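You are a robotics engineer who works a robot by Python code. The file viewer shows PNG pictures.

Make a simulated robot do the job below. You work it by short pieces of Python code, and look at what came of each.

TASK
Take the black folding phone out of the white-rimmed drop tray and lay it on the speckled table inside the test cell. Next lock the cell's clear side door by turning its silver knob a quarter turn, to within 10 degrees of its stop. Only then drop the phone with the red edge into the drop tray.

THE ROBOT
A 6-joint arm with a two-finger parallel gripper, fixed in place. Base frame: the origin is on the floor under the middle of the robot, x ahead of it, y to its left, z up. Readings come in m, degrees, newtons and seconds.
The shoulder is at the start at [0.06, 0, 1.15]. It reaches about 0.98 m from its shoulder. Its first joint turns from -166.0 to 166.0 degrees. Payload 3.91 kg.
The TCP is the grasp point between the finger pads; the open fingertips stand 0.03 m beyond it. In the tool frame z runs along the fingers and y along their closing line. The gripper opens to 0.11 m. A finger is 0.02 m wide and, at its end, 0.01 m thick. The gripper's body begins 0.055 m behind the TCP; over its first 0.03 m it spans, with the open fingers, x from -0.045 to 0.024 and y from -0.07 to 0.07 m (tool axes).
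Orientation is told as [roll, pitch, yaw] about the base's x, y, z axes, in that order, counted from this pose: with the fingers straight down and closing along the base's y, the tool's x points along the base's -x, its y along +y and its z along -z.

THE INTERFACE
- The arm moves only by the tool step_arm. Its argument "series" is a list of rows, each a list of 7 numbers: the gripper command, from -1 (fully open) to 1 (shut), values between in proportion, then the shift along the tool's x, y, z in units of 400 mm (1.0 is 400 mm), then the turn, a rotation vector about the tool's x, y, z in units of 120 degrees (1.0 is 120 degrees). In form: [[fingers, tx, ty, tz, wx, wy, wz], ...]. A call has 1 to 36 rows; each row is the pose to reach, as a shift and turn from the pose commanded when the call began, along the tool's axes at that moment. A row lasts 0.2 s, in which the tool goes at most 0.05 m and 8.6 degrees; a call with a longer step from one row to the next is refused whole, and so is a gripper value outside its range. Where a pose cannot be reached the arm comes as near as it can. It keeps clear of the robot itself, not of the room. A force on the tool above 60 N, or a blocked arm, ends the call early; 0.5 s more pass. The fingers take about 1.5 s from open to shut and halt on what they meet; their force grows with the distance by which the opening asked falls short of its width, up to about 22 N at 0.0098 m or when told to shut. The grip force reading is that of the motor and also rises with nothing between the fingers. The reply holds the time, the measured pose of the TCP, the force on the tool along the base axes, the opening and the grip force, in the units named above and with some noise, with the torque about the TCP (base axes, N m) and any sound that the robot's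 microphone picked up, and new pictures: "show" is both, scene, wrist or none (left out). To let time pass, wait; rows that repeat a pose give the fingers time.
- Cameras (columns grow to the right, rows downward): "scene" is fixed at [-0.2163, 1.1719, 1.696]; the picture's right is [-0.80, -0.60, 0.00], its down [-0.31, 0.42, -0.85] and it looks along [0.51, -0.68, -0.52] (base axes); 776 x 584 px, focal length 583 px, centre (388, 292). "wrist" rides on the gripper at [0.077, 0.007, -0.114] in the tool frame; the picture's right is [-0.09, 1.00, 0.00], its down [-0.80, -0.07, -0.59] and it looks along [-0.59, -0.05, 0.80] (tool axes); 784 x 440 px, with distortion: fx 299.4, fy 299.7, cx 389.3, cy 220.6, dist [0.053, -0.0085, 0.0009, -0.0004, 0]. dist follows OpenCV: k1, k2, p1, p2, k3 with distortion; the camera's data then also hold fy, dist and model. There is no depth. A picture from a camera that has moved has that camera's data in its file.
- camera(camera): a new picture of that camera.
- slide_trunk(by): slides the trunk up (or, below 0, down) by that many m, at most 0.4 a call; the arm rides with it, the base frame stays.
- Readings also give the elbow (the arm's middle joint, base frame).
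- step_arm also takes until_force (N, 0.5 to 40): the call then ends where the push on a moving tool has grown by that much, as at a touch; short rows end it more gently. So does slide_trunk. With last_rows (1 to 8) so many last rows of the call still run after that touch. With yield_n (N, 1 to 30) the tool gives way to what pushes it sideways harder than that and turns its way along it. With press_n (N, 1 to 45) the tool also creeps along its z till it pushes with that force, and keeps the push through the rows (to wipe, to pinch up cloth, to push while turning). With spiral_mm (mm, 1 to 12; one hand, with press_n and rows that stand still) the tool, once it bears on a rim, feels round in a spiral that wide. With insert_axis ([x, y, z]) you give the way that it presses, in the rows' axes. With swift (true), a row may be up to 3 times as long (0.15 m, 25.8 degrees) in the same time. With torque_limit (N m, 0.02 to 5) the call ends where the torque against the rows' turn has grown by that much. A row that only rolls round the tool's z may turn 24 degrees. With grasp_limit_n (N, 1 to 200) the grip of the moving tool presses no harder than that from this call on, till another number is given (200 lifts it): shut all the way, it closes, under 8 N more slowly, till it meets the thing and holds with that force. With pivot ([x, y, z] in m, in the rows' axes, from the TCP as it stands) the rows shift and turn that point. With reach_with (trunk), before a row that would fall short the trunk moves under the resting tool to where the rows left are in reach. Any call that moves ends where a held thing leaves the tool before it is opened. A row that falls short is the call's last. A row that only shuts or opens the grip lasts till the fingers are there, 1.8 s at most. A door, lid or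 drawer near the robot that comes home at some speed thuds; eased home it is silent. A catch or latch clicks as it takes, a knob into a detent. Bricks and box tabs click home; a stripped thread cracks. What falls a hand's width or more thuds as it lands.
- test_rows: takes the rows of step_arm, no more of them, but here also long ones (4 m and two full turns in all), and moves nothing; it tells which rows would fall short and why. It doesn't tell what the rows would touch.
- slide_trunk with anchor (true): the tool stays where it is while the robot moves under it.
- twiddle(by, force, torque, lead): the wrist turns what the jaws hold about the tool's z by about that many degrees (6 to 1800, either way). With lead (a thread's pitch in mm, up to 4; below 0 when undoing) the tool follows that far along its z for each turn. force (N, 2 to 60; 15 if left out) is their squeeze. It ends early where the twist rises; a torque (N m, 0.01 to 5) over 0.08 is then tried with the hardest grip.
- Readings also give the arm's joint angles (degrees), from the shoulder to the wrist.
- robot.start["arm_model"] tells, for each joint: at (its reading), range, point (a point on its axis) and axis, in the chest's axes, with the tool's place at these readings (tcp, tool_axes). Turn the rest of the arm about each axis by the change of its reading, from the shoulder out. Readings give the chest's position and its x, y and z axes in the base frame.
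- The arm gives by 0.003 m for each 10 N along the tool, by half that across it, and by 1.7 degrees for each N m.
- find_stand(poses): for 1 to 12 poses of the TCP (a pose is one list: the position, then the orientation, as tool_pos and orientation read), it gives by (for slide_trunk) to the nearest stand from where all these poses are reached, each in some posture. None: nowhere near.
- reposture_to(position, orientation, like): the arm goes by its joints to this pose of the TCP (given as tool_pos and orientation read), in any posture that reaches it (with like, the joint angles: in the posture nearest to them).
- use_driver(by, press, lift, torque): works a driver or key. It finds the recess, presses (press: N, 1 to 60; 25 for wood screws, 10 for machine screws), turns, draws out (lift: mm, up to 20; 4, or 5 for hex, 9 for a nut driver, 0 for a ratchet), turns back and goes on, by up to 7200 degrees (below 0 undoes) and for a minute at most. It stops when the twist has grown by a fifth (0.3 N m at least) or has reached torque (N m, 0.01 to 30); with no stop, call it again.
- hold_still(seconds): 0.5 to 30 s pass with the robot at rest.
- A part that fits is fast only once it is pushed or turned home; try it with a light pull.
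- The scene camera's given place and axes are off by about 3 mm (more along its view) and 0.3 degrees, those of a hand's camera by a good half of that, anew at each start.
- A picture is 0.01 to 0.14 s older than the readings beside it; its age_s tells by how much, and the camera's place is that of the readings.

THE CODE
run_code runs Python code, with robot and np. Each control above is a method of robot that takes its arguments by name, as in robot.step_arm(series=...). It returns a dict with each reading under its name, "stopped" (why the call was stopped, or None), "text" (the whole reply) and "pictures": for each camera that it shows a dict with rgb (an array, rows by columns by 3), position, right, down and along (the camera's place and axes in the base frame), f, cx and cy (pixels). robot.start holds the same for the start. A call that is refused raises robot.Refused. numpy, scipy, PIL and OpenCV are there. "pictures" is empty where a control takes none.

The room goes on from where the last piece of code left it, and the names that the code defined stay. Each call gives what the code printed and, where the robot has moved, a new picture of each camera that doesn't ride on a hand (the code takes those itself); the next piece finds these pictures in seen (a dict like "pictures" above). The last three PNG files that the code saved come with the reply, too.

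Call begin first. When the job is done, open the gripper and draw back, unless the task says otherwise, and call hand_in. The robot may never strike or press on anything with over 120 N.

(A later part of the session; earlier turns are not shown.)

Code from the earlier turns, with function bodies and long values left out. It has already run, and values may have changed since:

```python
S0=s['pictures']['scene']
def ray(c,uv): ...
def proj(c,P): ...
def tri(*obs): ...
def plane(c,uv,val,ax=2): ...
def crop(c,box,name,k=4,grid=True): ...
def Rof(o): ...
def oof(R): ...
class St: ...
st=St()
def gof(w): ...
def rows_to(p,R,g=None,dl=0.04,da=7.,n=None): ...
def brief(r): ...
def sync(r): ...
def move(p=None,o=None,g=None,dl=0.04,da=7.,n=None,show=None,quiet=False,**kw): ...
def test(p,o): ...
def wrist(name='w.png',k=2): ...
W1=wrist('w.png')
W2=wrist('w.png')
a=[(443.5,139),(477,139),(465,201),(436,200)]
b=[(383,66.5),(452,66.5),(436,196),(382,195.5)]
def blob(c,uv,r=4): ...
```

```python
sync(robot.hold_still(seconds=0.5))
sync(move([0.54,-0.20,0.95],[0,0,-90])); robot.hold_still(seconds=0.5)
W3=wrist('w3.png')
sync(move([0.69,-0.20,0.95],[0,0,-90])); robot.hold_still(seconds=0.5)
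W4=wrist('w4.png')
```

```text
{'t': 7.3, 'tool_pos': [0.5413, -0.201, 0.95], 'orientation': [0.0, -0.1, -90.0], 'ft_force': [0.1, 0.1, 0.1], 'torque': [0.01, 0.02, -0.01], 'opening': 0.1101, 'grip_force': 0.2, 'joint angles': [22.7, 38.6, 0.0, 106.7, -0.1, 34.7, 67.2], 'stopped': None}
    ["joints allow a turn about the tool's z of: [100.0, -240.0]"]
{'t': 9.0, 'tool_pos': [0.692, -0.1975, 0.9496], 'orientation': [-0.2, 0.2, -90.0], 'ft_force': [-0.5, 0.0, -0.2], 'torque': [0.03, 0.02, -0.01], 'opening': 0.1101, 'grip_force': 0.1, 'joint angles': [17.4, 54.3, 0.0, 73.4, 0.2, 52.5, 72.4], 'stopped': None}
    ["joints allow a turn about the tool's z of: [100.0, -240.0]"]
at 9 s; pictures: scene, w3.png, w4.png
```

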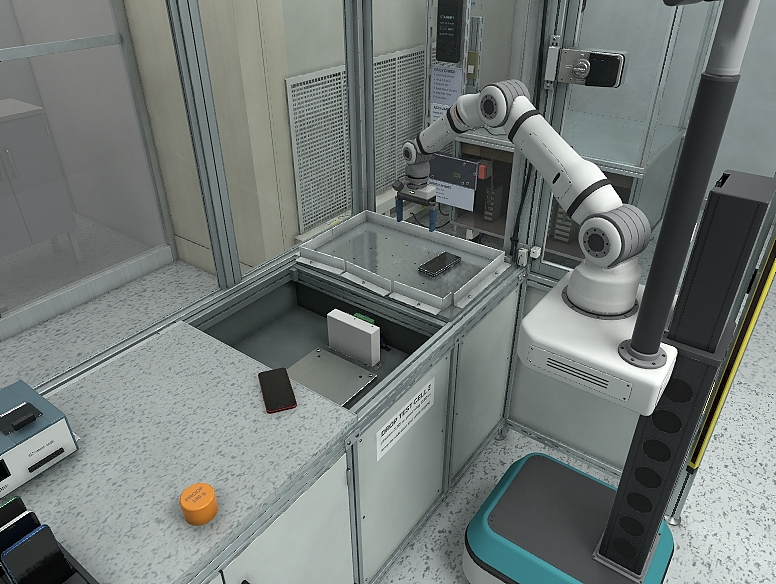

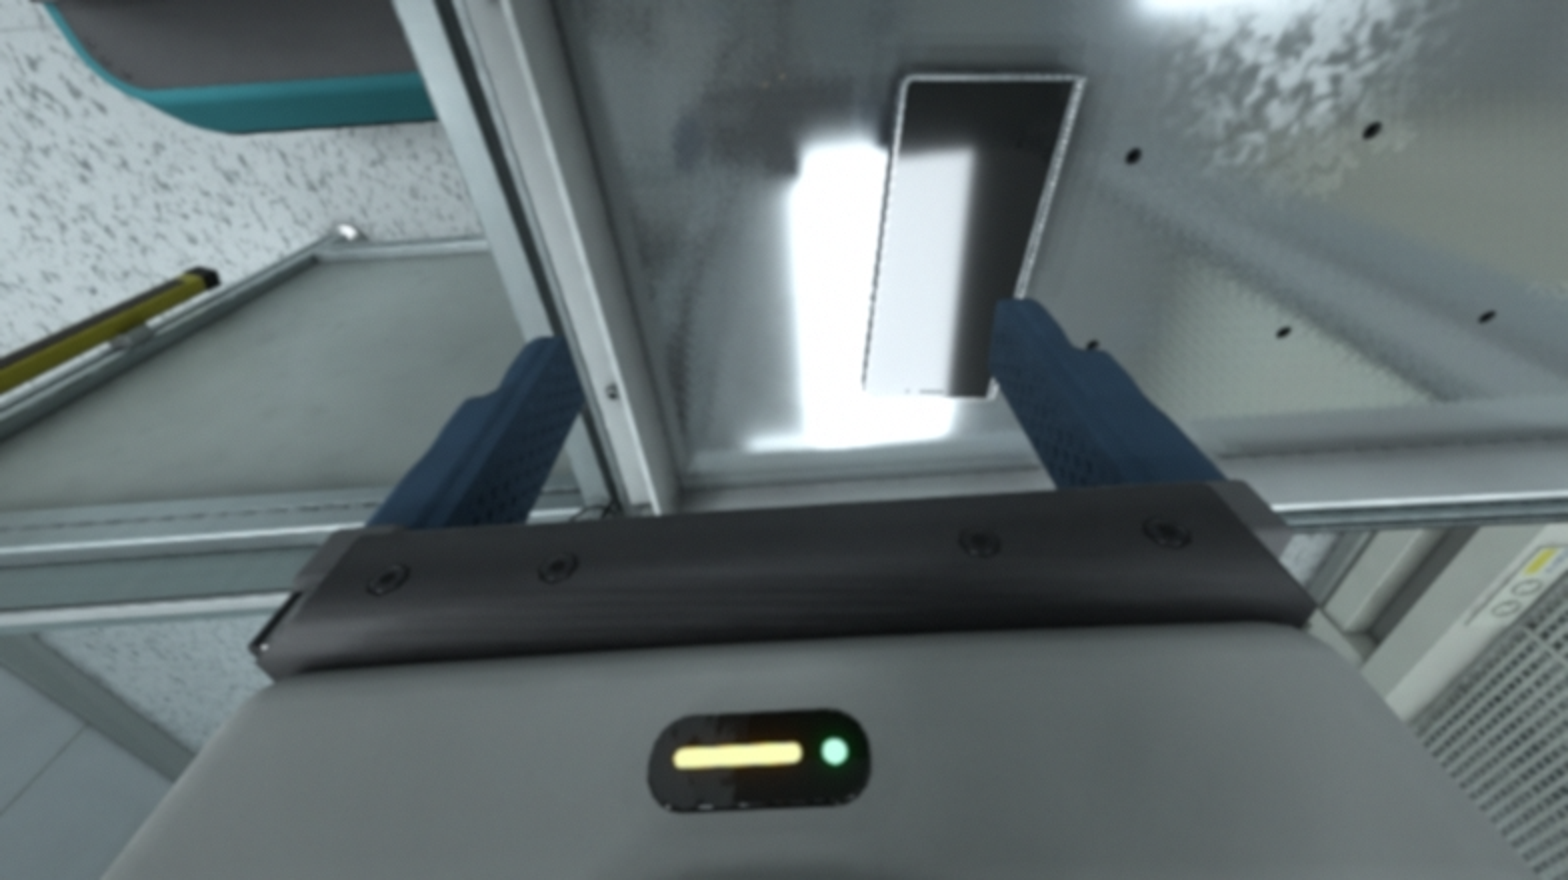

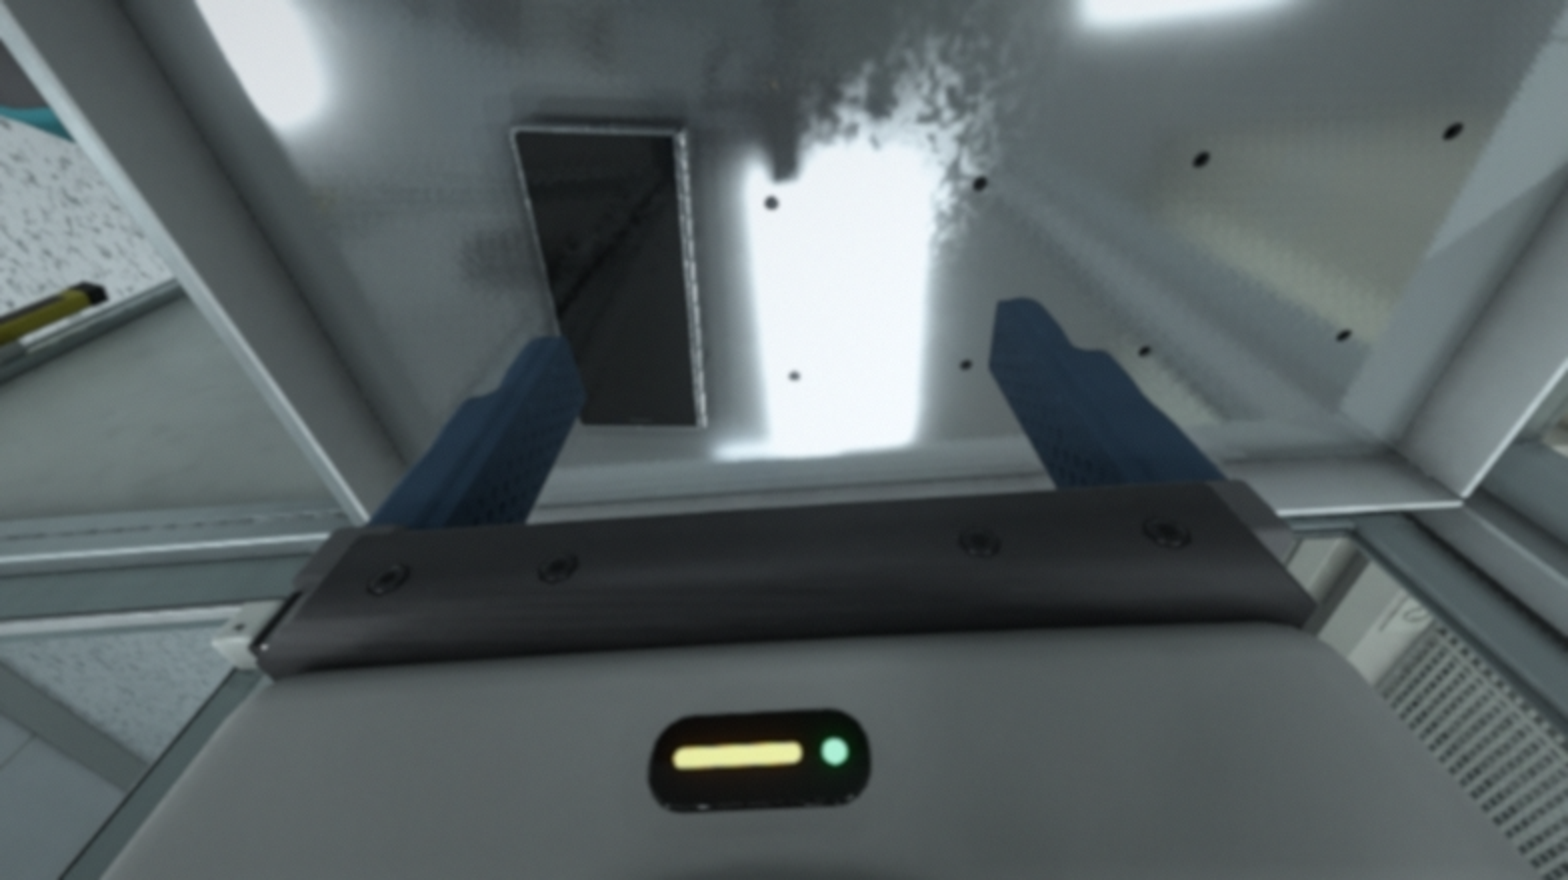

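```python
for x,y in [((566.5,78),(385.5,101.5)),((686,65),(489.5,92)),((641.5,166),(483,182)),((743,158),(572,175.5))]:
    print('hole',tri((W3,blob(W3,x)),(W4,blob(W4,y))))
print(tri((W3,(452,38)),(W4,(255.5,64.5)),(W2,(382,66))))
print(tri((W3,(542,38)),(W4,(340,66)),(W2,(451,67))))
print(tri((W3,(496,199.5)),(W4,(350,213)),(W2,(435,196))))
print(tri((W3,(432,196)),(W2,(381.5,195.5))))
for z in (0.80,0.805,0.81):
    C=np.array([plane(W3,uv,z) for uv in [(452,38),(542,38),(496,199.5),(432,196)]]);print(C,C.mean(0))
    e=(C[0]-C[3]+C[1]-C[2])/2;print(np.linalg.norm(e),np.degrees(np.arctan2(e[1],e[0])),np.linalg.norm(C[1]-C[0]))
```

```text
hole (array([ 0.6894, -0.1927,  0.791 ]), [0.0, 0.0])
hole (array([ 0.779 , -0.1931,  0.7914]), [0.0001, 0.0001])
hole (array([ 0.7819, -0.2811,  0.7915]), [0.0001, 0.0001])
hole (array([ 0.8691, -0.2812,  0.792 ]), [0.0002, 0.0002])
(array([ 0.5919, -0.1541,  0.8025]), [0.0005, 0.0009, 0.0009])
(array([ 0.6567, -0.1601,  0.8043]), [0.001, 0.0008, 0.0017])
(array([ 0.6419, -0.2979,  0.8064]), [0.0007, 0.0005, 0.0006])
(array([ 0.5772, -0.2893,  0.8079]), [0.0011, 0.0011])
[[ 0.5927 -0.1542  0.8   ]
 [ 0.6596 -0.1609  0.8   ]
 [ 0.6447 -0.303   0.8   ]
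 [ 0.5781 -0.2929  0.8   ]] [ 0.6188 -0.2277  0.8   ]
0.14123387208507648 83.99709439556554 0.06716272077273672
[[ 0.5919 -0.1536  0.805 ]
 [ 0.6575 -0.1602  0.805 ]
 [ 0.6429 -0.2997  0.805 ]
 [ 0.5775 -0.2898  0.805 ]] [ 0.6174 -0.2258  0.805 ]
0.1385870603893292 83.99709439556553 0.06590404909408726
[[ 0.5911 -0.153   0.81  ]
 [ 0.6554 -0.1595  0.81  ]
 [ 0.6411 -0.2963  0.81  ]
 [ 0.577  -0.2866  0.81  ]] [ 0.6161 -0.2238  0.81  ]
0.13594024869358187 83.99709439556554 0.0646453774154378
at 9 s; pictures: none, as the robot has not moved
```

```python
sync(move([0.617,-0.2255,0.90],[0,0,-96]))
sync(robot.hold_still(seconds=0.5))
sync(move([0.617,-0.2255,0.852],[0,0,-96],dl=0.02))
sync(robot.hold_still(seconds=0.5)); brief(st.last)
W5=wrist('w.png')
```

```text
{'t': 10.5, 'tool_pos': [0.6164, -0.2264, 0.8995], 'orientation': [0.5, -0.1, -96.1], 'ft_force': [-0.6, -0.9, -0.3], 'torque': [-0.02, 0.02, -0.03], 'opening': 0.1101, 'grip_force': 0.1, 'joint angles': [22.1, 51.6, 0.0, 89.5, 0.2, 38.4, 73.9], 'stopped': None}
    ["joints allow a turn about the tool's z of: [90.0, -240.0]"]
{'t': 12.0, 'tool_pos': [0.6178, -0.2238, 0.8524], 'orientation': [0.1, 0.2, -96.1], 'ft_force': [-0.1, -0.8, 0.6], 'torque': [-0.02, 0.0, -0.01], 'opening': 0.1101, 'grip_force': 0.0, 'joint angles': [22.1, 56.9, 0.0, 87.7, 0.5, 35.4, 73.6], 'stopped': None}
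    ["joints allow a turn about the tool's z of: [100.0, -240.0]"]
{'t': 12.5, 'tool_pos': [0.6179, -0.2239, 0.8525], 'orientation': [0.1, 0.2, -96.1], 'ft_force': [-0.6, 0.3, -0.6], 'torque': [0.02, -0.01, -0.01], 'opening': 0.1101, 'grip_force': 0.1, 'joint angles': [22.1, 56.8, 0.0, 87.8, 0.5, 35.3, 73.6], 'stopped': None}
    ['mean force: [-0.14, 0.06, 0.11]']
at 12 s; pictures: scene, w.png
```

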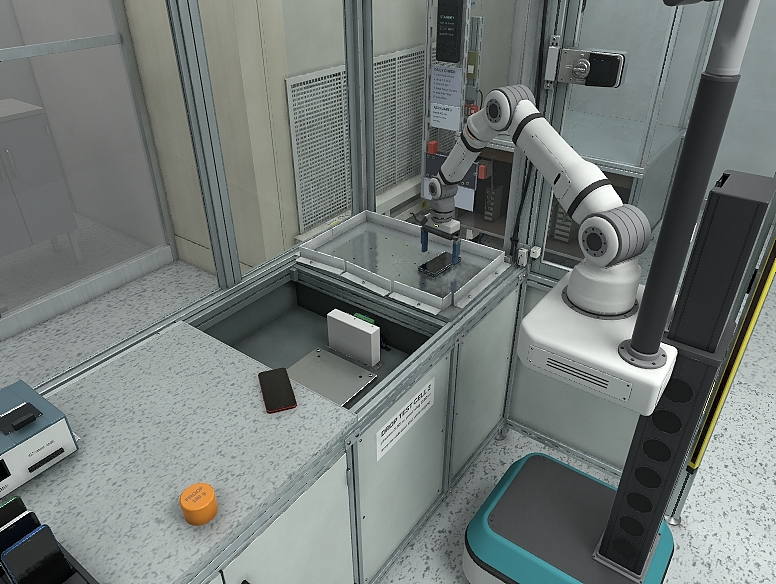

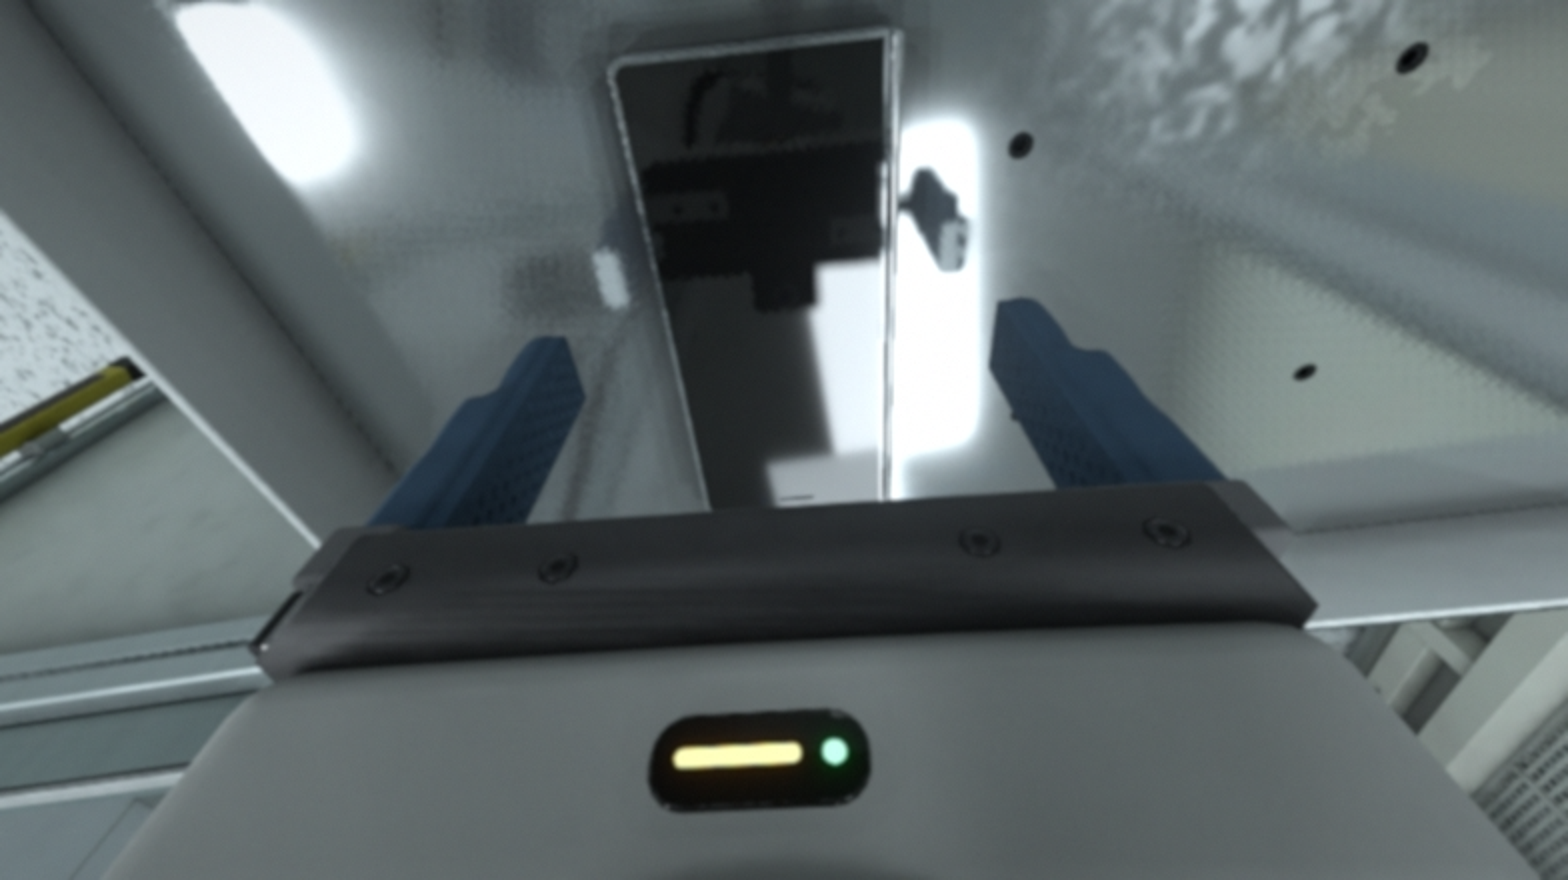

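```python
for uv in [(304,31),(450,14),(356,255),(445,250)]: print(plane(W5,uv,0.805))
# table edges from scene
for uv in [(356,414),(300,385),(250,357),(180,321),(290,485),(220,570)]: print('edge',plane(S0,uv,0.80))
for uv in [(296.5,404.5),(266.5,411.5),(257,372),(285.5,366.5)]: print('red',plane(S0,uv,0.809))
for P in [[0.46,0.56,0.835,0,0,-90],[0.46,0.58,0.835,0,0,-90],[0.46,0.60,0.835,0,0,-90],[0.45,0.61,0.835,0,0,-90],[0.46,0.62,0.835,0,0,-90]]:
    print(P,robot.find_stand(poses=[P])['text'])
    rows=rows_to([0.46,0.3,1.0],Rof(P[3:]),n=1)+rows_to(P[:3],Rof(P[3:]),n=1)
    print(robot.test_rows(series=rows)['text'])
```

```text
[ 0.5925 -0.1535  0.805 ]
[ 0.6579 -0.1598  0.805 ]
[ 0.5801 -0.2911  0.805 ]
[ 0.6444 -0.2988  0.805 ]
edge [0.4039 0.454  0.8   ]
edge [0.5694 0.4573 0.8   ]
edge [0.7425 0.4548 0.8   ]
edge [1.0143 0.4603 0.8   ]
edge [0.3829 0.6783 0.8   ]
edge [0.3519 0.8721 0.8   ]
red [0.5221 0.5164 0.809 ]
red [0.5589 0.5713 0.809 ]
red [0.676  0.4913 0.809 ]
red [0.6365 0.4363 0.809 ]
[0.46, 0.56, 0.835, 0, 0, -90] by: -0.1
every row is in reach
[0.46, 0.58, 0.835, 0, 0, -90] by: -0.1
every row is in reach
[0.46, 0.6, 0.835, 0, 0, -90] by: -0.1
every row is in reach
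[0.45, 0.61, 0.835, 0, 0, -90] by: -0.1
every row is in reach
[0.46, 0.62, 0.835, 0, 0, -90] by: None
every row is in reach
at 12 s; pictures: scene
```

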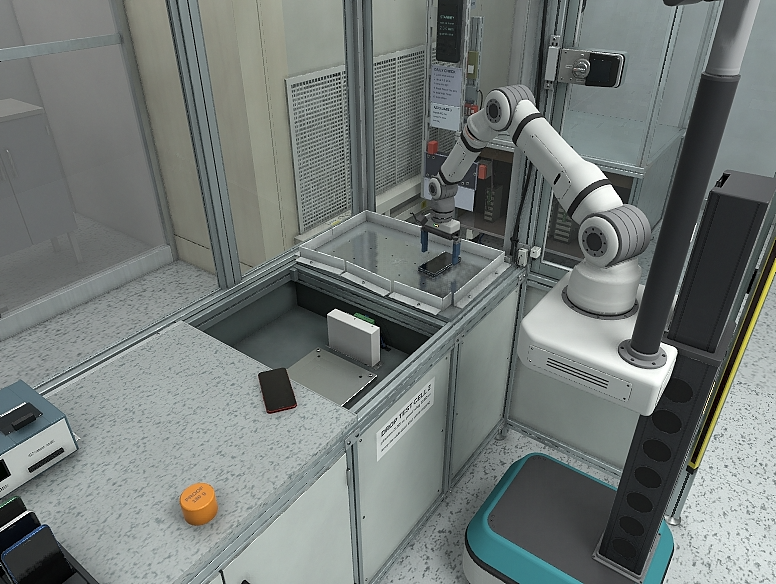

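```python
r=move([0.6185,-0.2255,0.817],[0,0,-96],dl=0.003,until_force=3)
```

```text
{'t': 15.5, 'tool_pos': [0.6186, -0.2281, 0.8209], 'orientation': [-0.1, 0.0, -96.1], 'ft_force': [-0.1, -1.5, 1.7], 'torque': [-0.04, -0.09, -0.03], 'opening': 0.11, 'grip_force': 0.0, 'joint angles': [22.3, 60.7, 0.0, 85.6, -0.1, 33.8, 73.9], 'stopped': "stopped in row 12: the force on the tool changed by as much as was asked; the commanded pose now lies on the row's line, as far along as the tool got"}
    ["joints allow a turn about the tool's z of: [100.0, -240.0]", "stopped in row 12: the force on the tool changed by as much as was asked; the commanded pose now lies on the row's line, as far along as the tool got"]
at 16 s; pictures: scene
```

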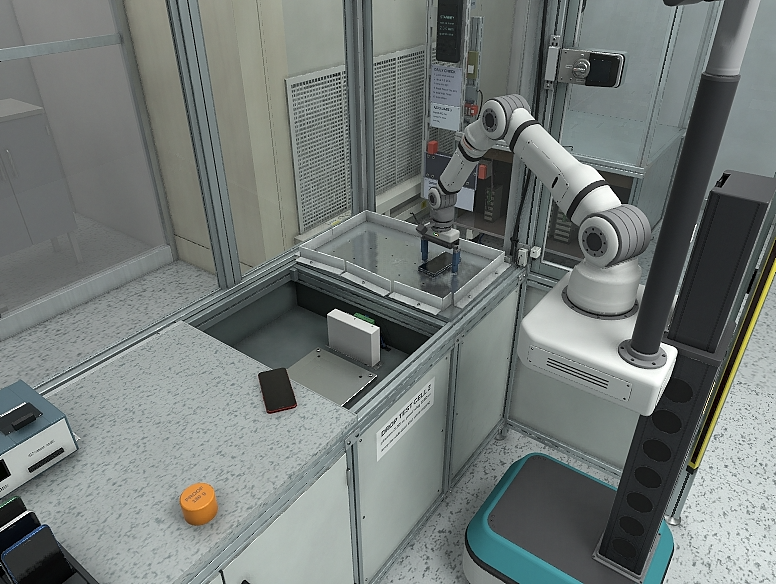

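```python
r=move(st.p+[0,0.001,0.0018],n=2)
def grip(g,n=1,**kw):
    st.g=g
    r=robot.step_arm(series=[[g,0,0,0,0,0,0]]*n,**kw); st.last=r; brief(r); return r
grip(gof(0.075)); grip(1.0,2)
r=move(st.p+[0,0,0.03],dl=0.006)
r=robot.hold_still(seconds=0.6); brief(r)
W6=wrist('w.png')
```

```text
{'t': 16.2, 'tool_pos': [0.6175, -0.2276, 0.8207], 'orientation': [-0.3, 0.0, -96.2], 'ft_force': [-0.7, -0.2, -0.2], 'torque': [0.0, -0.01, -0.01], 'opening': 0.1101, 'grip_force': 0.1, 'joint angles': [22.1, 60.5, 0.0, 85.9, -0.2, 33.8, 74.1], 'stopped': None}
    ["joints allow a turn about the tool's z of: [100.0, -240.0]"]
{'t': 17.2, 'tool_pos': [0.619, -0.227, 0.8212], 'orientation': [-0.3, 0.0, -96.2], 'ft_force': [0.0, 0.1, -0.6], 'torque': [-0.02, -0.03, -0.04], 'opening': 0.0752, 'grip_force': 0.1, 'joint angles': [22.1, 60.4, 0.0, 85.9, -0.2, 33.9, 74.1], 'stopped': None}
    ['mean force: [-0.19, -0.14, -0.15]', "joints allow a turn about the tool's z of: [100.0, -240.0]"]
{'t': 18.4, 'tool_pos': [0.6191, -0.227, 0.821], 'orientation': [-0.3, 0.0, -96.2], 'ft_force': [-0.3, 0.3, 0.4], 'torque': [0.18, -0.01, 0.05], 'opening': 0.0677, 'grip_force': 22.3, 'joint angles': [22.1, 60.5, 0.0, 85.8, -0.2, 34.0, 74.1], 'stopped': None}
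    ['mean force: [-0.05, -0.15, 0.44]', "joints allow a turn about the tool's z of: [100.0, -240.0]"]
{'t': 20.0, 'tool_pos': [0.6193, -0.2268, 0.8516], 'orientation': [-0.4, 0.0, -96.0], 'ft_force': [0.3, 0.6, -3.2], 'torque': [0.03, -0.04, 0.01], 'opening': 0.0677, 'grip_force': 21.8, 'joint angles': [22.1, 57.1, 0.0, 87.3, -0.2, 35.9, 74.1], 'stopped': None}
    ["joints allow a turn about the tool's z of: [100.0, -240.0]"]
{'t': 20.6, 'tool_pos': [0.6194, -0.2268, 0.8514], 'orientation': [-0.4, 0.0, -96.0], 'ft_force': [0.3, 0.2, -2.2], 'torque': [0.02, 0.01, 0.0], 'opening': 0.0677, 'grip_force': 21.6, 'joint angles': [22.1, 57.1, 0.0, 87.2, -0.2, 35.9, 74.1], 'stopped': None}
    ['mean force: [0.2, 0.3, -2.25]']
at 21 s; pictures: scene, w.png
```

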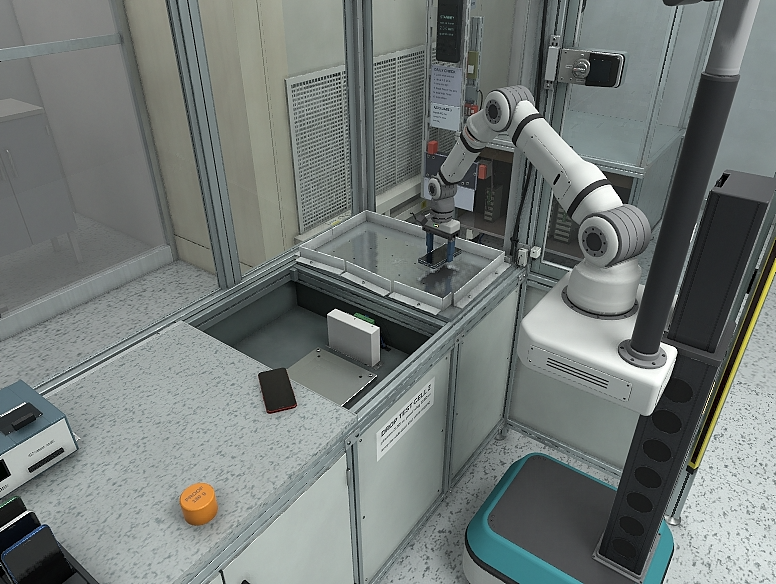

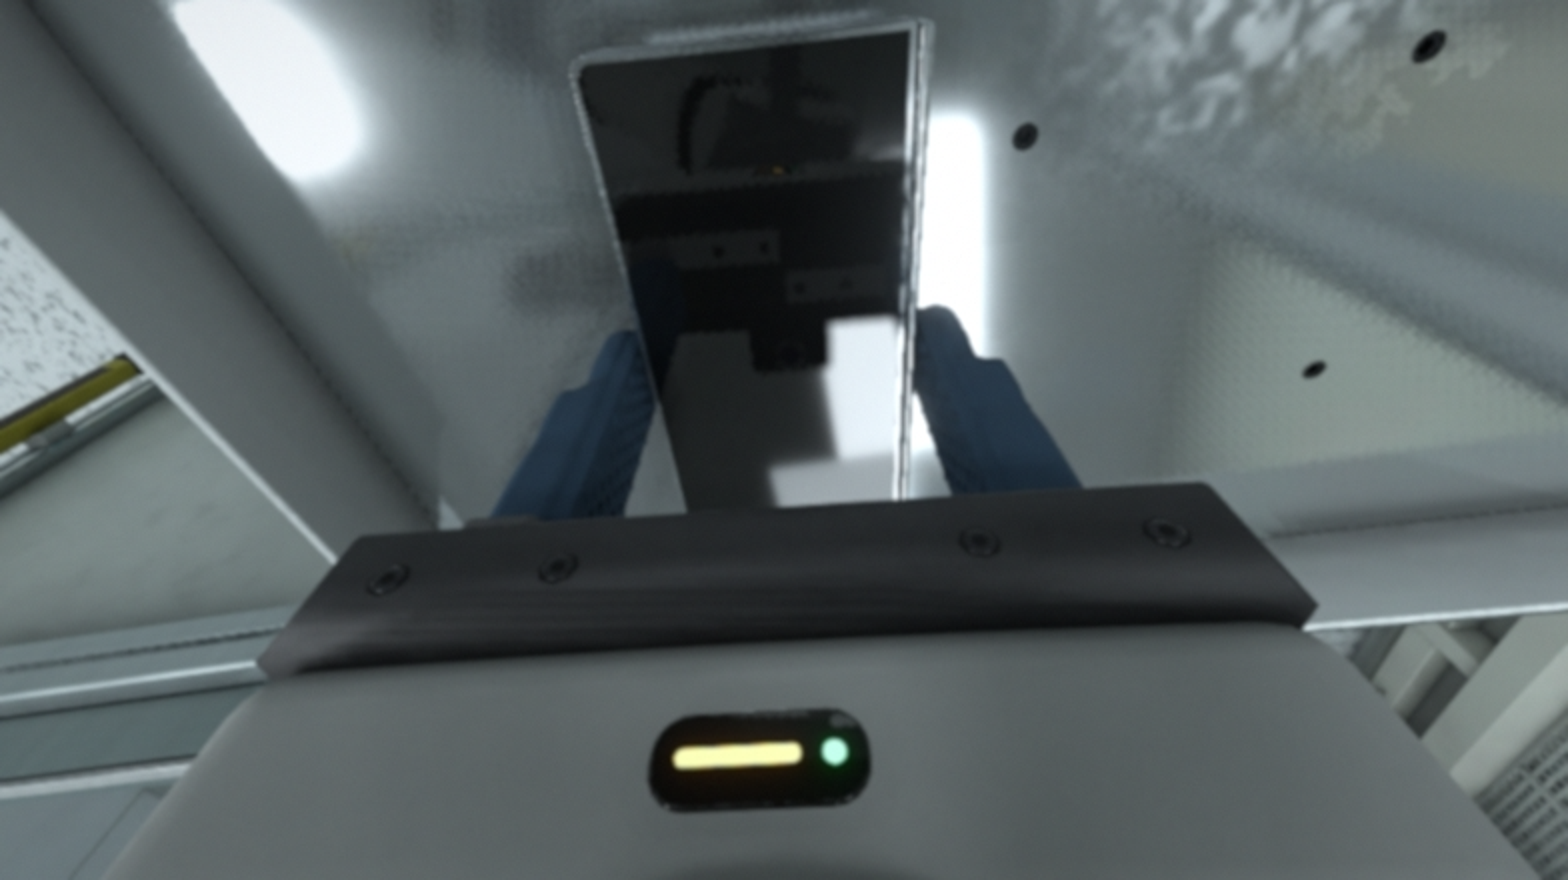

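```python
sync(st.last)
sync(move([0.619,-0.227,0.95],[0,0,-96],dl=0.02))
sync(move([0.55,0.2,0.95],[0,0,-90],dl=0.025))
sync(move([0.465,0.58,0.93],[0,0,-90],dl=0.025))
sync(robot.hold_still(seconds=0.5)); brief(st.last)
W7=wrist('w.png')
```

```text
{'t': 22.0, 'tool_pos': [0.617, -0.228, 0.9492], 'orientation': [0.4, 0.0, -95.9], 'ft_force': [0.8, 0.4, -2.3], 'torque': [0.01, -0.01, -0.01], 'opening': 0.0677, 'grip_force': 21.7, 'joint angles': [22.4, 46.7, 0.0, 89.7, 0.1, 43.2, 73.6], 'stopped': None}
    ["joints allow a turn about the tool's z of: [100.0, -240.0]"]
{'t': 26.0, 'tool_pos': [0.5486, 0.2013, 0.9509], 'orientation': [-0.4, -0.1, -89.8], 'ft_force': [-0.3, -0.7, -2.3], 'torque': [0.01, 0.01, -0.01], 'opening': 0.0677, 'grip_force': 22.6, 'joint angles': [-22.4, 39.5, 0.0, 105.0, 0.0, 35.8, 112.2], 'stopped': None}
    ["joints allow a turn about the tool's z of: [60.0, -280.0]"]
{'t': 29.7, 'tool_pos': [0.4668, 0.5775, 0.9295], 'orientation': [0.1, 0.1, -89.8], 'ft_force': [-0.6, 0.5, -2.3], 'torque': [0.0, -0.01, -0.01], 'opening': 0.0677, 'grip_force': 22.1, 'joint angles': [-54.9, 62.8, 0.0, 59.1, 0.0, 58.0, 144.8], 'stopped': None}
    ["joints allow a turn about the tool's z of: [20.0, -310.0]"]
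{'t': 30.2, 'tool_pos': [0.467, 0.5776, 0.9292], 'orientation': [0.2, 0.1, -89.8], 'ft_force': [0.1, -0.5, -1.5], 'torque': [0.0, 0.02, 0.0], 'opening': 0.0677, 'grip_force': 21.4, 'joint angles': [-54.9, 62.8, 0.0, 59.1, 0.0, 58.0, 144.8], 'stopped': None}
    ['mean force: [0.18, -0.19, -2.51]']
at 30 s; pictures: scene, w.png
```

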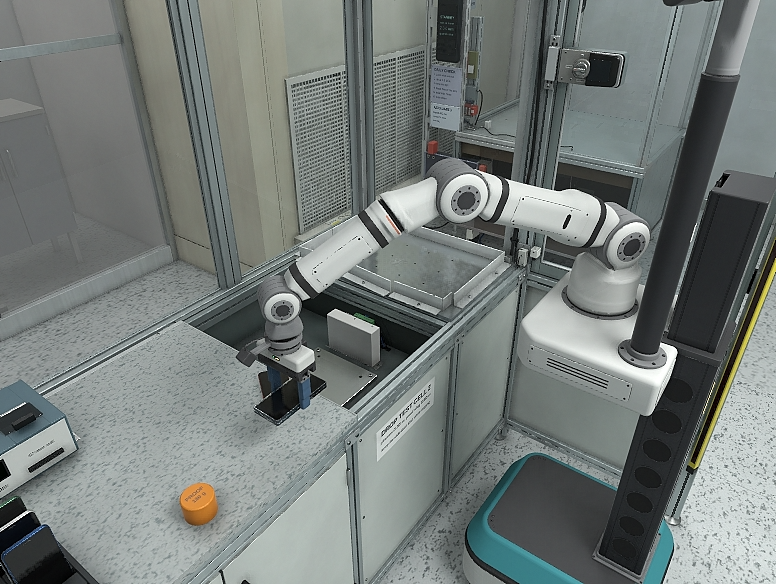

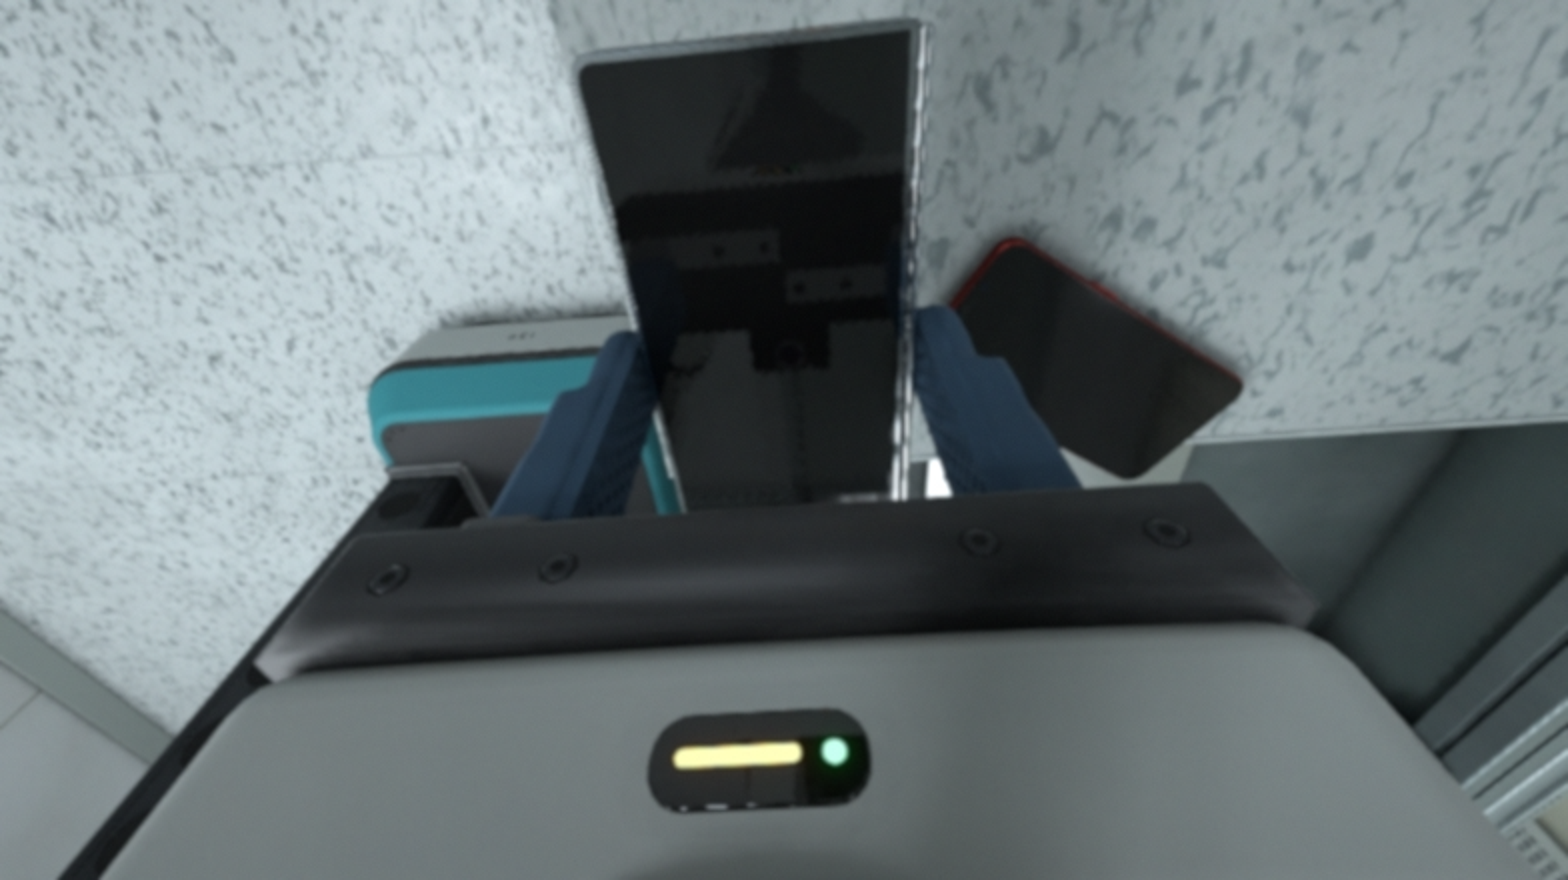

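```python
print('edge',plane(W7,(275,2),0.80),plane(W7,(284,26),0.80),plane(W7,(700,215),0.80))
for uv in [(504,116),(624,191),(565,242)]: print('red',plane(W7,uv,0.809))
print(tri((W7,(504,116)),(S0,(266.5,411.5))),tri((W7,(624,191)),(S0,(257,372))),tri((W7,(565,242)),(S0,(285.5,366.5))))
print(test([0.468,0.612,0.825],[0,0,-90]))
sync(move([0.468,0.612,0.86],[0,0,-90],dl=0.015))
sync(robot.hold_still(seconds=0.5)); brief(st.last)
W8=wrist('w.png')
```

```text
edge [0.4004 0.6576 0.8   ] [0.4022 0.6448 0.8   ] [0.7576 0.4566 0.8   ]
red [0.5562 0.5745 0.809 ]
red [0.6706 0.4969 0.809 ]
red [0.6351 0.4401 0.809 ]
(array([0.5538, 0.5762, 0.8153]), [0.0006, 0.0006]) (array([0.6406, 0.5198, 0.8446]), [0.0011, 0.0011]) (array([0.6378, 0.4359, 0.8064]), [0.0014, 0.0014])
every row is in reach
{'t': 31.9, 'tool_pos': [0.4674, 0.6147, 0.8616], 'orientation': [0.1, 0.1, -90.3], 'ft_force': [-0.8, 0.0, -2.0], 'torque': [0.03, 0.02, -0.03], 'opening': 0.0677, 'grip_force': 21.5, 'joint angles': [-56.5, 75.1, 0.0, 44.5, 0.0, 60.3, 146.9], 'stopped': None}
    ["joints allow a turn about the tool's z of: [20.0, -320.0]"]
{'t': 32.4, 'tool_pos': [0.4677, 0.6147, 0.8617], 'orientation': [0.1, 0.1, -90.3], 'ft_force': [0.2, -0.5, -2.3], 'torque': [-0.02, -0.02, 0.03], 'opening': 0.0677, 'grip_force': 21.7, 'joint angles': [-56.5, 75.0, 0.0, 44.5, 0.0, 60.3, 146.9], 'stopped': None}
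    ['mean force: [-0.06, -0.03, -1.94]']
at 32 s; pictures: scene, w.png
```

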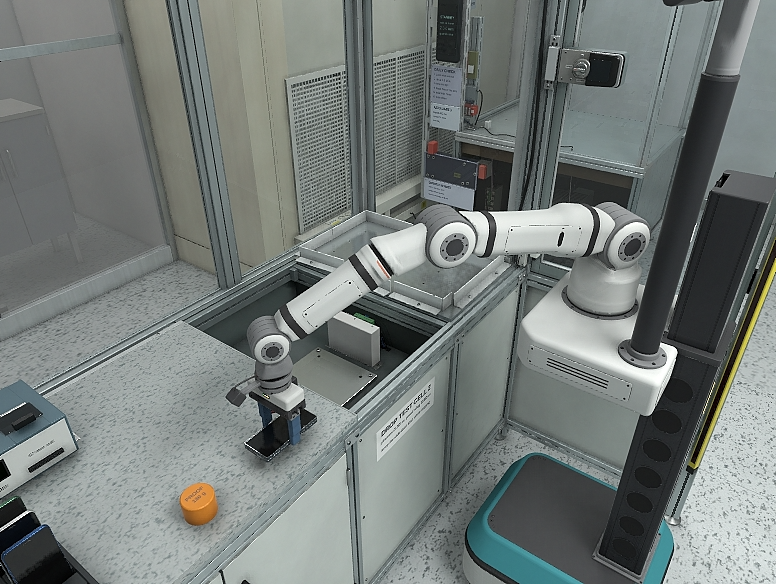

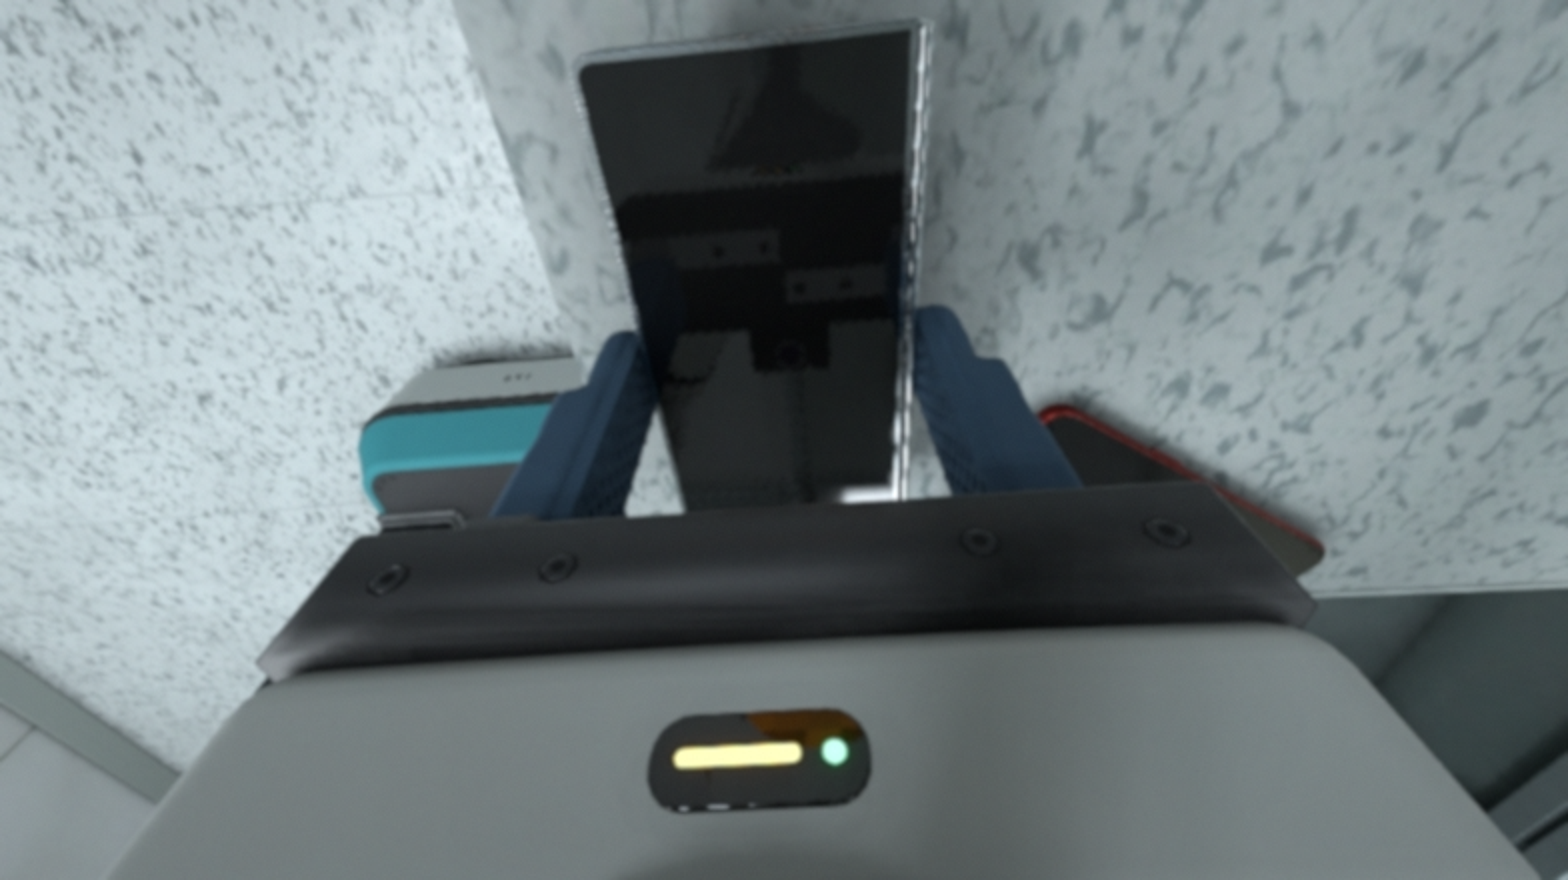

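```python
r=move([0.469,0.6147,0.818],[0,0,-90],dl=0.002,until_force=3.5)
r=robot.hold_still(seconds=0.6); brief(r)
```

```text
{'t': 36.3, 'tool_pos': [0.4697, 0.6144, 0.8326], 'orientation': [0.1, 0.1, -90.3], 'ft_force': [0.5, -0.2, -0.4], 'torque': [-0.1, 0.06, 0.01], 'opening': 0.0677, 'grip_force': 21.9, 'joint angles': [-56.3, 78.4, 0.0, 42.2, 0.0, 59.3, 146.6], 'stopped': "stopped in row 17: the force on the tool changed by as much as was asked; the commanded pose now lies on the row's line, as far along as the tool got"}
    ["joints allow a turn about the tool's z of: [20.0, -310.0]", "stopped in row 17: the force on the tool changed by as much as was asked; the commanded pose now lies on the row's line, as far along as the tool got"]
{'t': 36.9, 'tool_pos': [0.4696, 0.6145, 0.8326], 'orientation': [0.0, 0.1, -90.3], 'ft_force': [0.1, 0.4, -1.8], 'torque': [0.06, -0.01, 0.01], 'opening': 0.0677, 'grip_force': 21.7, 'joint angles': [-56.3, 78.4, 0.0, 42.2, 0.0, 59.3, 146.6], 'stopped': None}
    ['mean force: [0.25, -0.18, -1.37]']
at 37 s; pictures: scene
```

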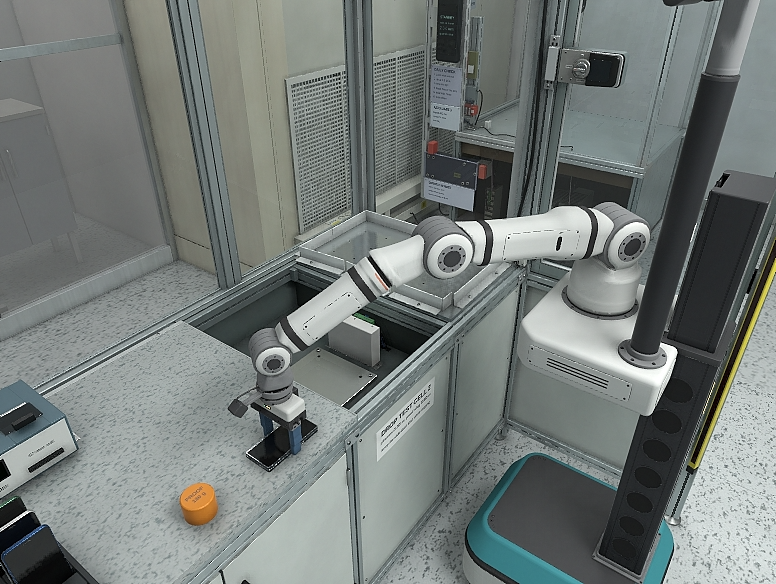

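```python
sync(st.last)
grip(gof(0.072)); grip(gof(0.09))
sync(move(st.p+[0,0,0.11],dl=0.015))
grip(-1.)
sync(robot.hold_still(seconds=0.5))
W9=wrist('w.png')
```

```text
{'t': 37.7, 'tool_pos': [0.4698, 0.6147, 0.8323], 'orientation': [0.0, 0.1, -90.3], 'ft_force': [0.6, 0.1, 0.1], 'torque': [0.0, -0.02, 0.0], 'opening': 0.0719, 'grip_force': 0.0, 'joint angles': [-56.3, 78.5, 0.0, 42.0, 0.0, 59.3, 146.6], 'stopped': None}
    ['mean force: [0.07, 0.04, -0.73]', "joints allow a turn about the tool's z of: [20.0, -310.0]"]
{'t': 38.5, 'tool_pos': [0.4696, 0.6153, 0.8313], 'orientation': [0.0, 0.1, -90.3], 'ft_force': [0.1, -0.6, -0.3], 'torque': [0.0, -0.01, 0.03], 'opening': 0.09, 'grip_force': 0.2, 'joint angles': [-56.3, 78.6, 0.0, 41.9, 0.0, 59.4, 146.6], 'stopped': None}
    ['mean force: [-0.01, -0.12, 0.04]', "joints allow a turn about the tool's z of: [20.0, -310.0]"]
{'t': 40.5, 'tool_pos': [0.4694, 0.6142, 0.9412], 'orientation': [0.0, 0.1, -90.3], 'ft_force': [0.7, 0.5, 0.7], 'torque': [-0.03, -0.03, -0.01], 'opening': 0.09, 'grip_force': 0.1, 'joint angles': [-56.3, 67.9, 0.0, 46.5, 0.0, 65.5, 146.6], 'stopped': None}
    ["joints allow a turn about the tool's z of: [20.0, -310.0]"]
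{'t': 41.3, 'tool_pos': [0.4698, 0.6144, 0.9409], 'orientation': [0.0, 0.1, -90.3], 'ft_force': [0.1, -0.5, 0.2], 'torque': [0.02, -0.01, 0.01], 'opening': 0.1099, 'grip_force': 0.0, 'joint angles': [-56.3, 68.0, 0.0, 46.3, 0.0, 65.6, 146.6], 'stopped': None}
    ['mean force: [0.18, 0.04, -0.17]', "joints allow a turn about the tool's z of: [20.0, -310.0]"]
at 42 s; pictures: scene, w.png
```

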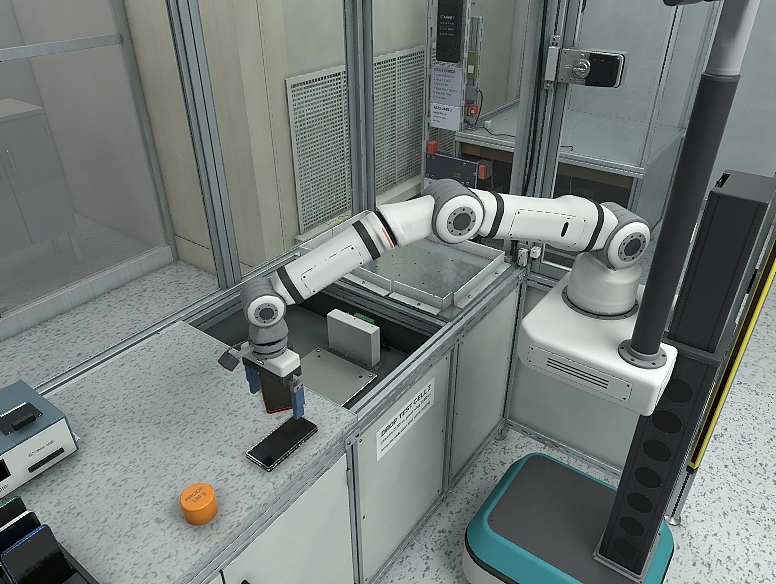

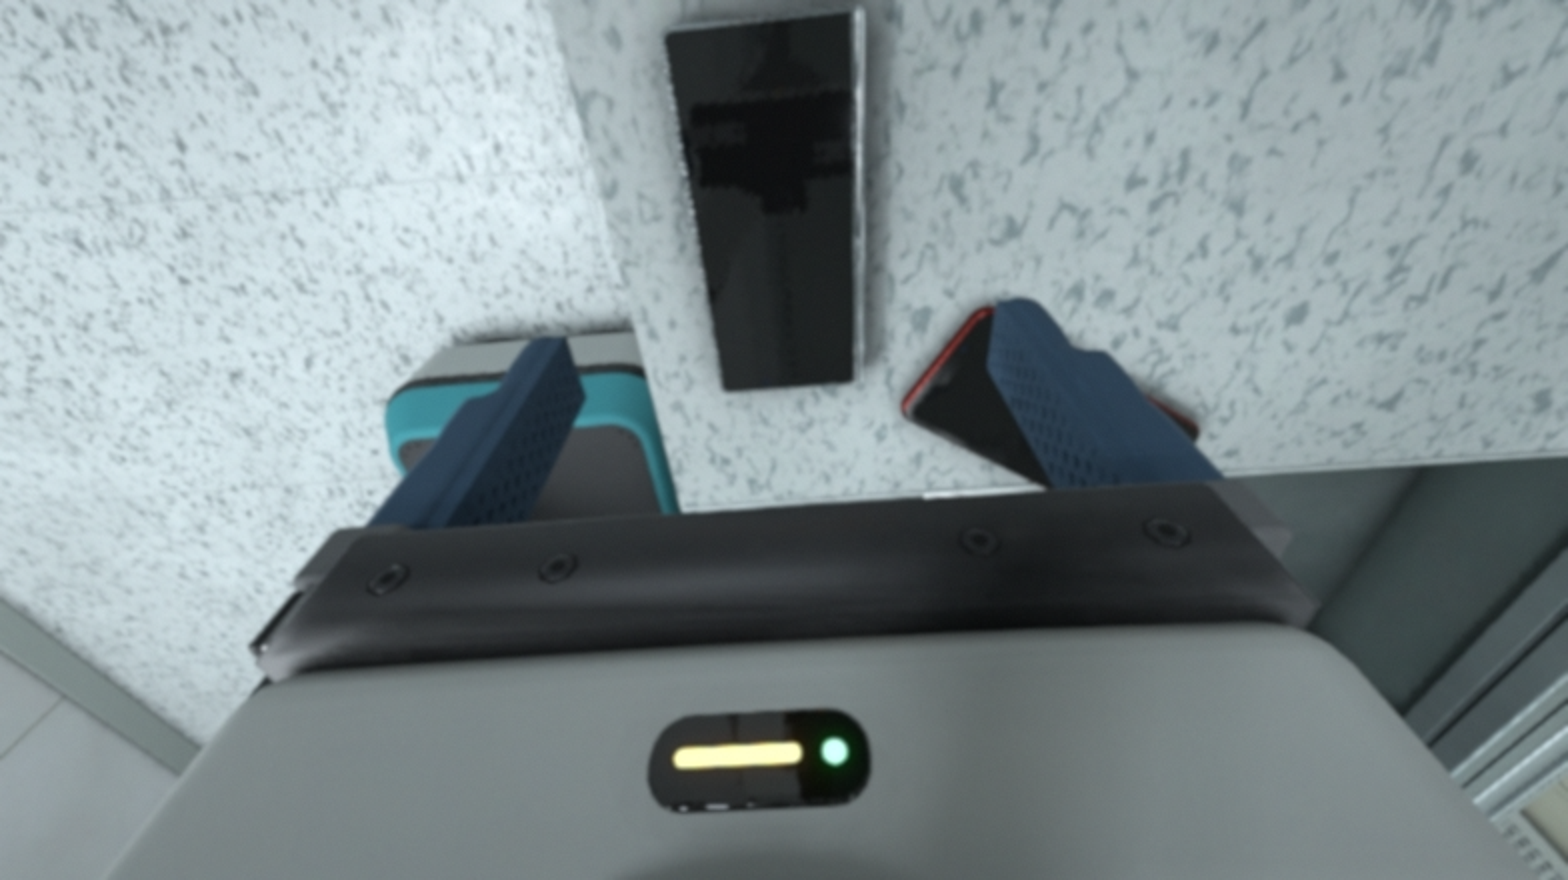

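```python
for y in (-0.33,-0.36,-0.39,-0.42): print(plane(S0,(579,69),y,1), plane(S0,(530,275),y,1))
print('post',tri((S0,(522,256)),(W1,(365,240))), tri((S0,(535,252)),(W1,(350,251))))
def Raxes(z,x):
    z=np.array(z,float);z/=np.linalg.norm(z);x=np.array(x,float);x-=z*(x@z);x/=np.linalg.norm(x);return np.column_stack([x,np.cross(z,x),z])
for nm,x in [('cam up',[0,0,1]),('cam +x',[1,0,0]),('cam -x',[-1,0,0]),('cam down',[0,0,-1])]:
    R=Raxes([0,-1,0],x);o=oof(R)
    for P in ([0.3,-0.33,1.43],[0.3,-0.2,1.43]):
        print(nm,o,P,robot.find_stand(poses=[P+o.tolist()])['text'])
```

```text
[ 0.3098 -0.33    1.4088] [ 0.3574 -0.33    0.8038]
[ 0.3203 -0.36    1.403 ] [ 0.3689 -0.36    0.786 ]
[ 0.3308 -0.39    1.3973] [ 0.3803 -0.39    0.7682]
[ 0.3413 -0.42    1.3915] [ 0.3918 -0.42    0.7504]
post (array([ 0.408 , -0.3642,  0.8367]), [0.0035, 0.0035]) (array([ 0.3731, -0.3778,  0.8558]), [0.0034, 0.0034])
solution.py:74: UserWarning: Gimbal lock detected. Setting third angle to zero since it is not possible to uniquely determine all angles.
cam up [-90.  90.   0.] [0.3, -0.33, 1.43] by: 0.0
cam up [-90.  90.   0.] [0.3, -0.2, 1.43] by: 0.0
cam +x [ 90.   0. 180.] [0.3, -0.33, 1.43] by: 0.0
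cam +x [ 90.   0. 180.] [0.3, -0.2, 1.43] by: 0.0
cam -x [-90.   0.   0.] [0.3, -0.33, 1.43] by: 0.0
cam -x [-90.   0.   0.] [0.3, -0.2, 1.43] by: 0.0
cam down [-90. -90.   0.] [0.3, -0.33, 1.43] by: 0.0
cam down [-90. -90.   0.] [0.3, -0.2, 1.43] by: 0.0
at 42 s; pictures: scene
```

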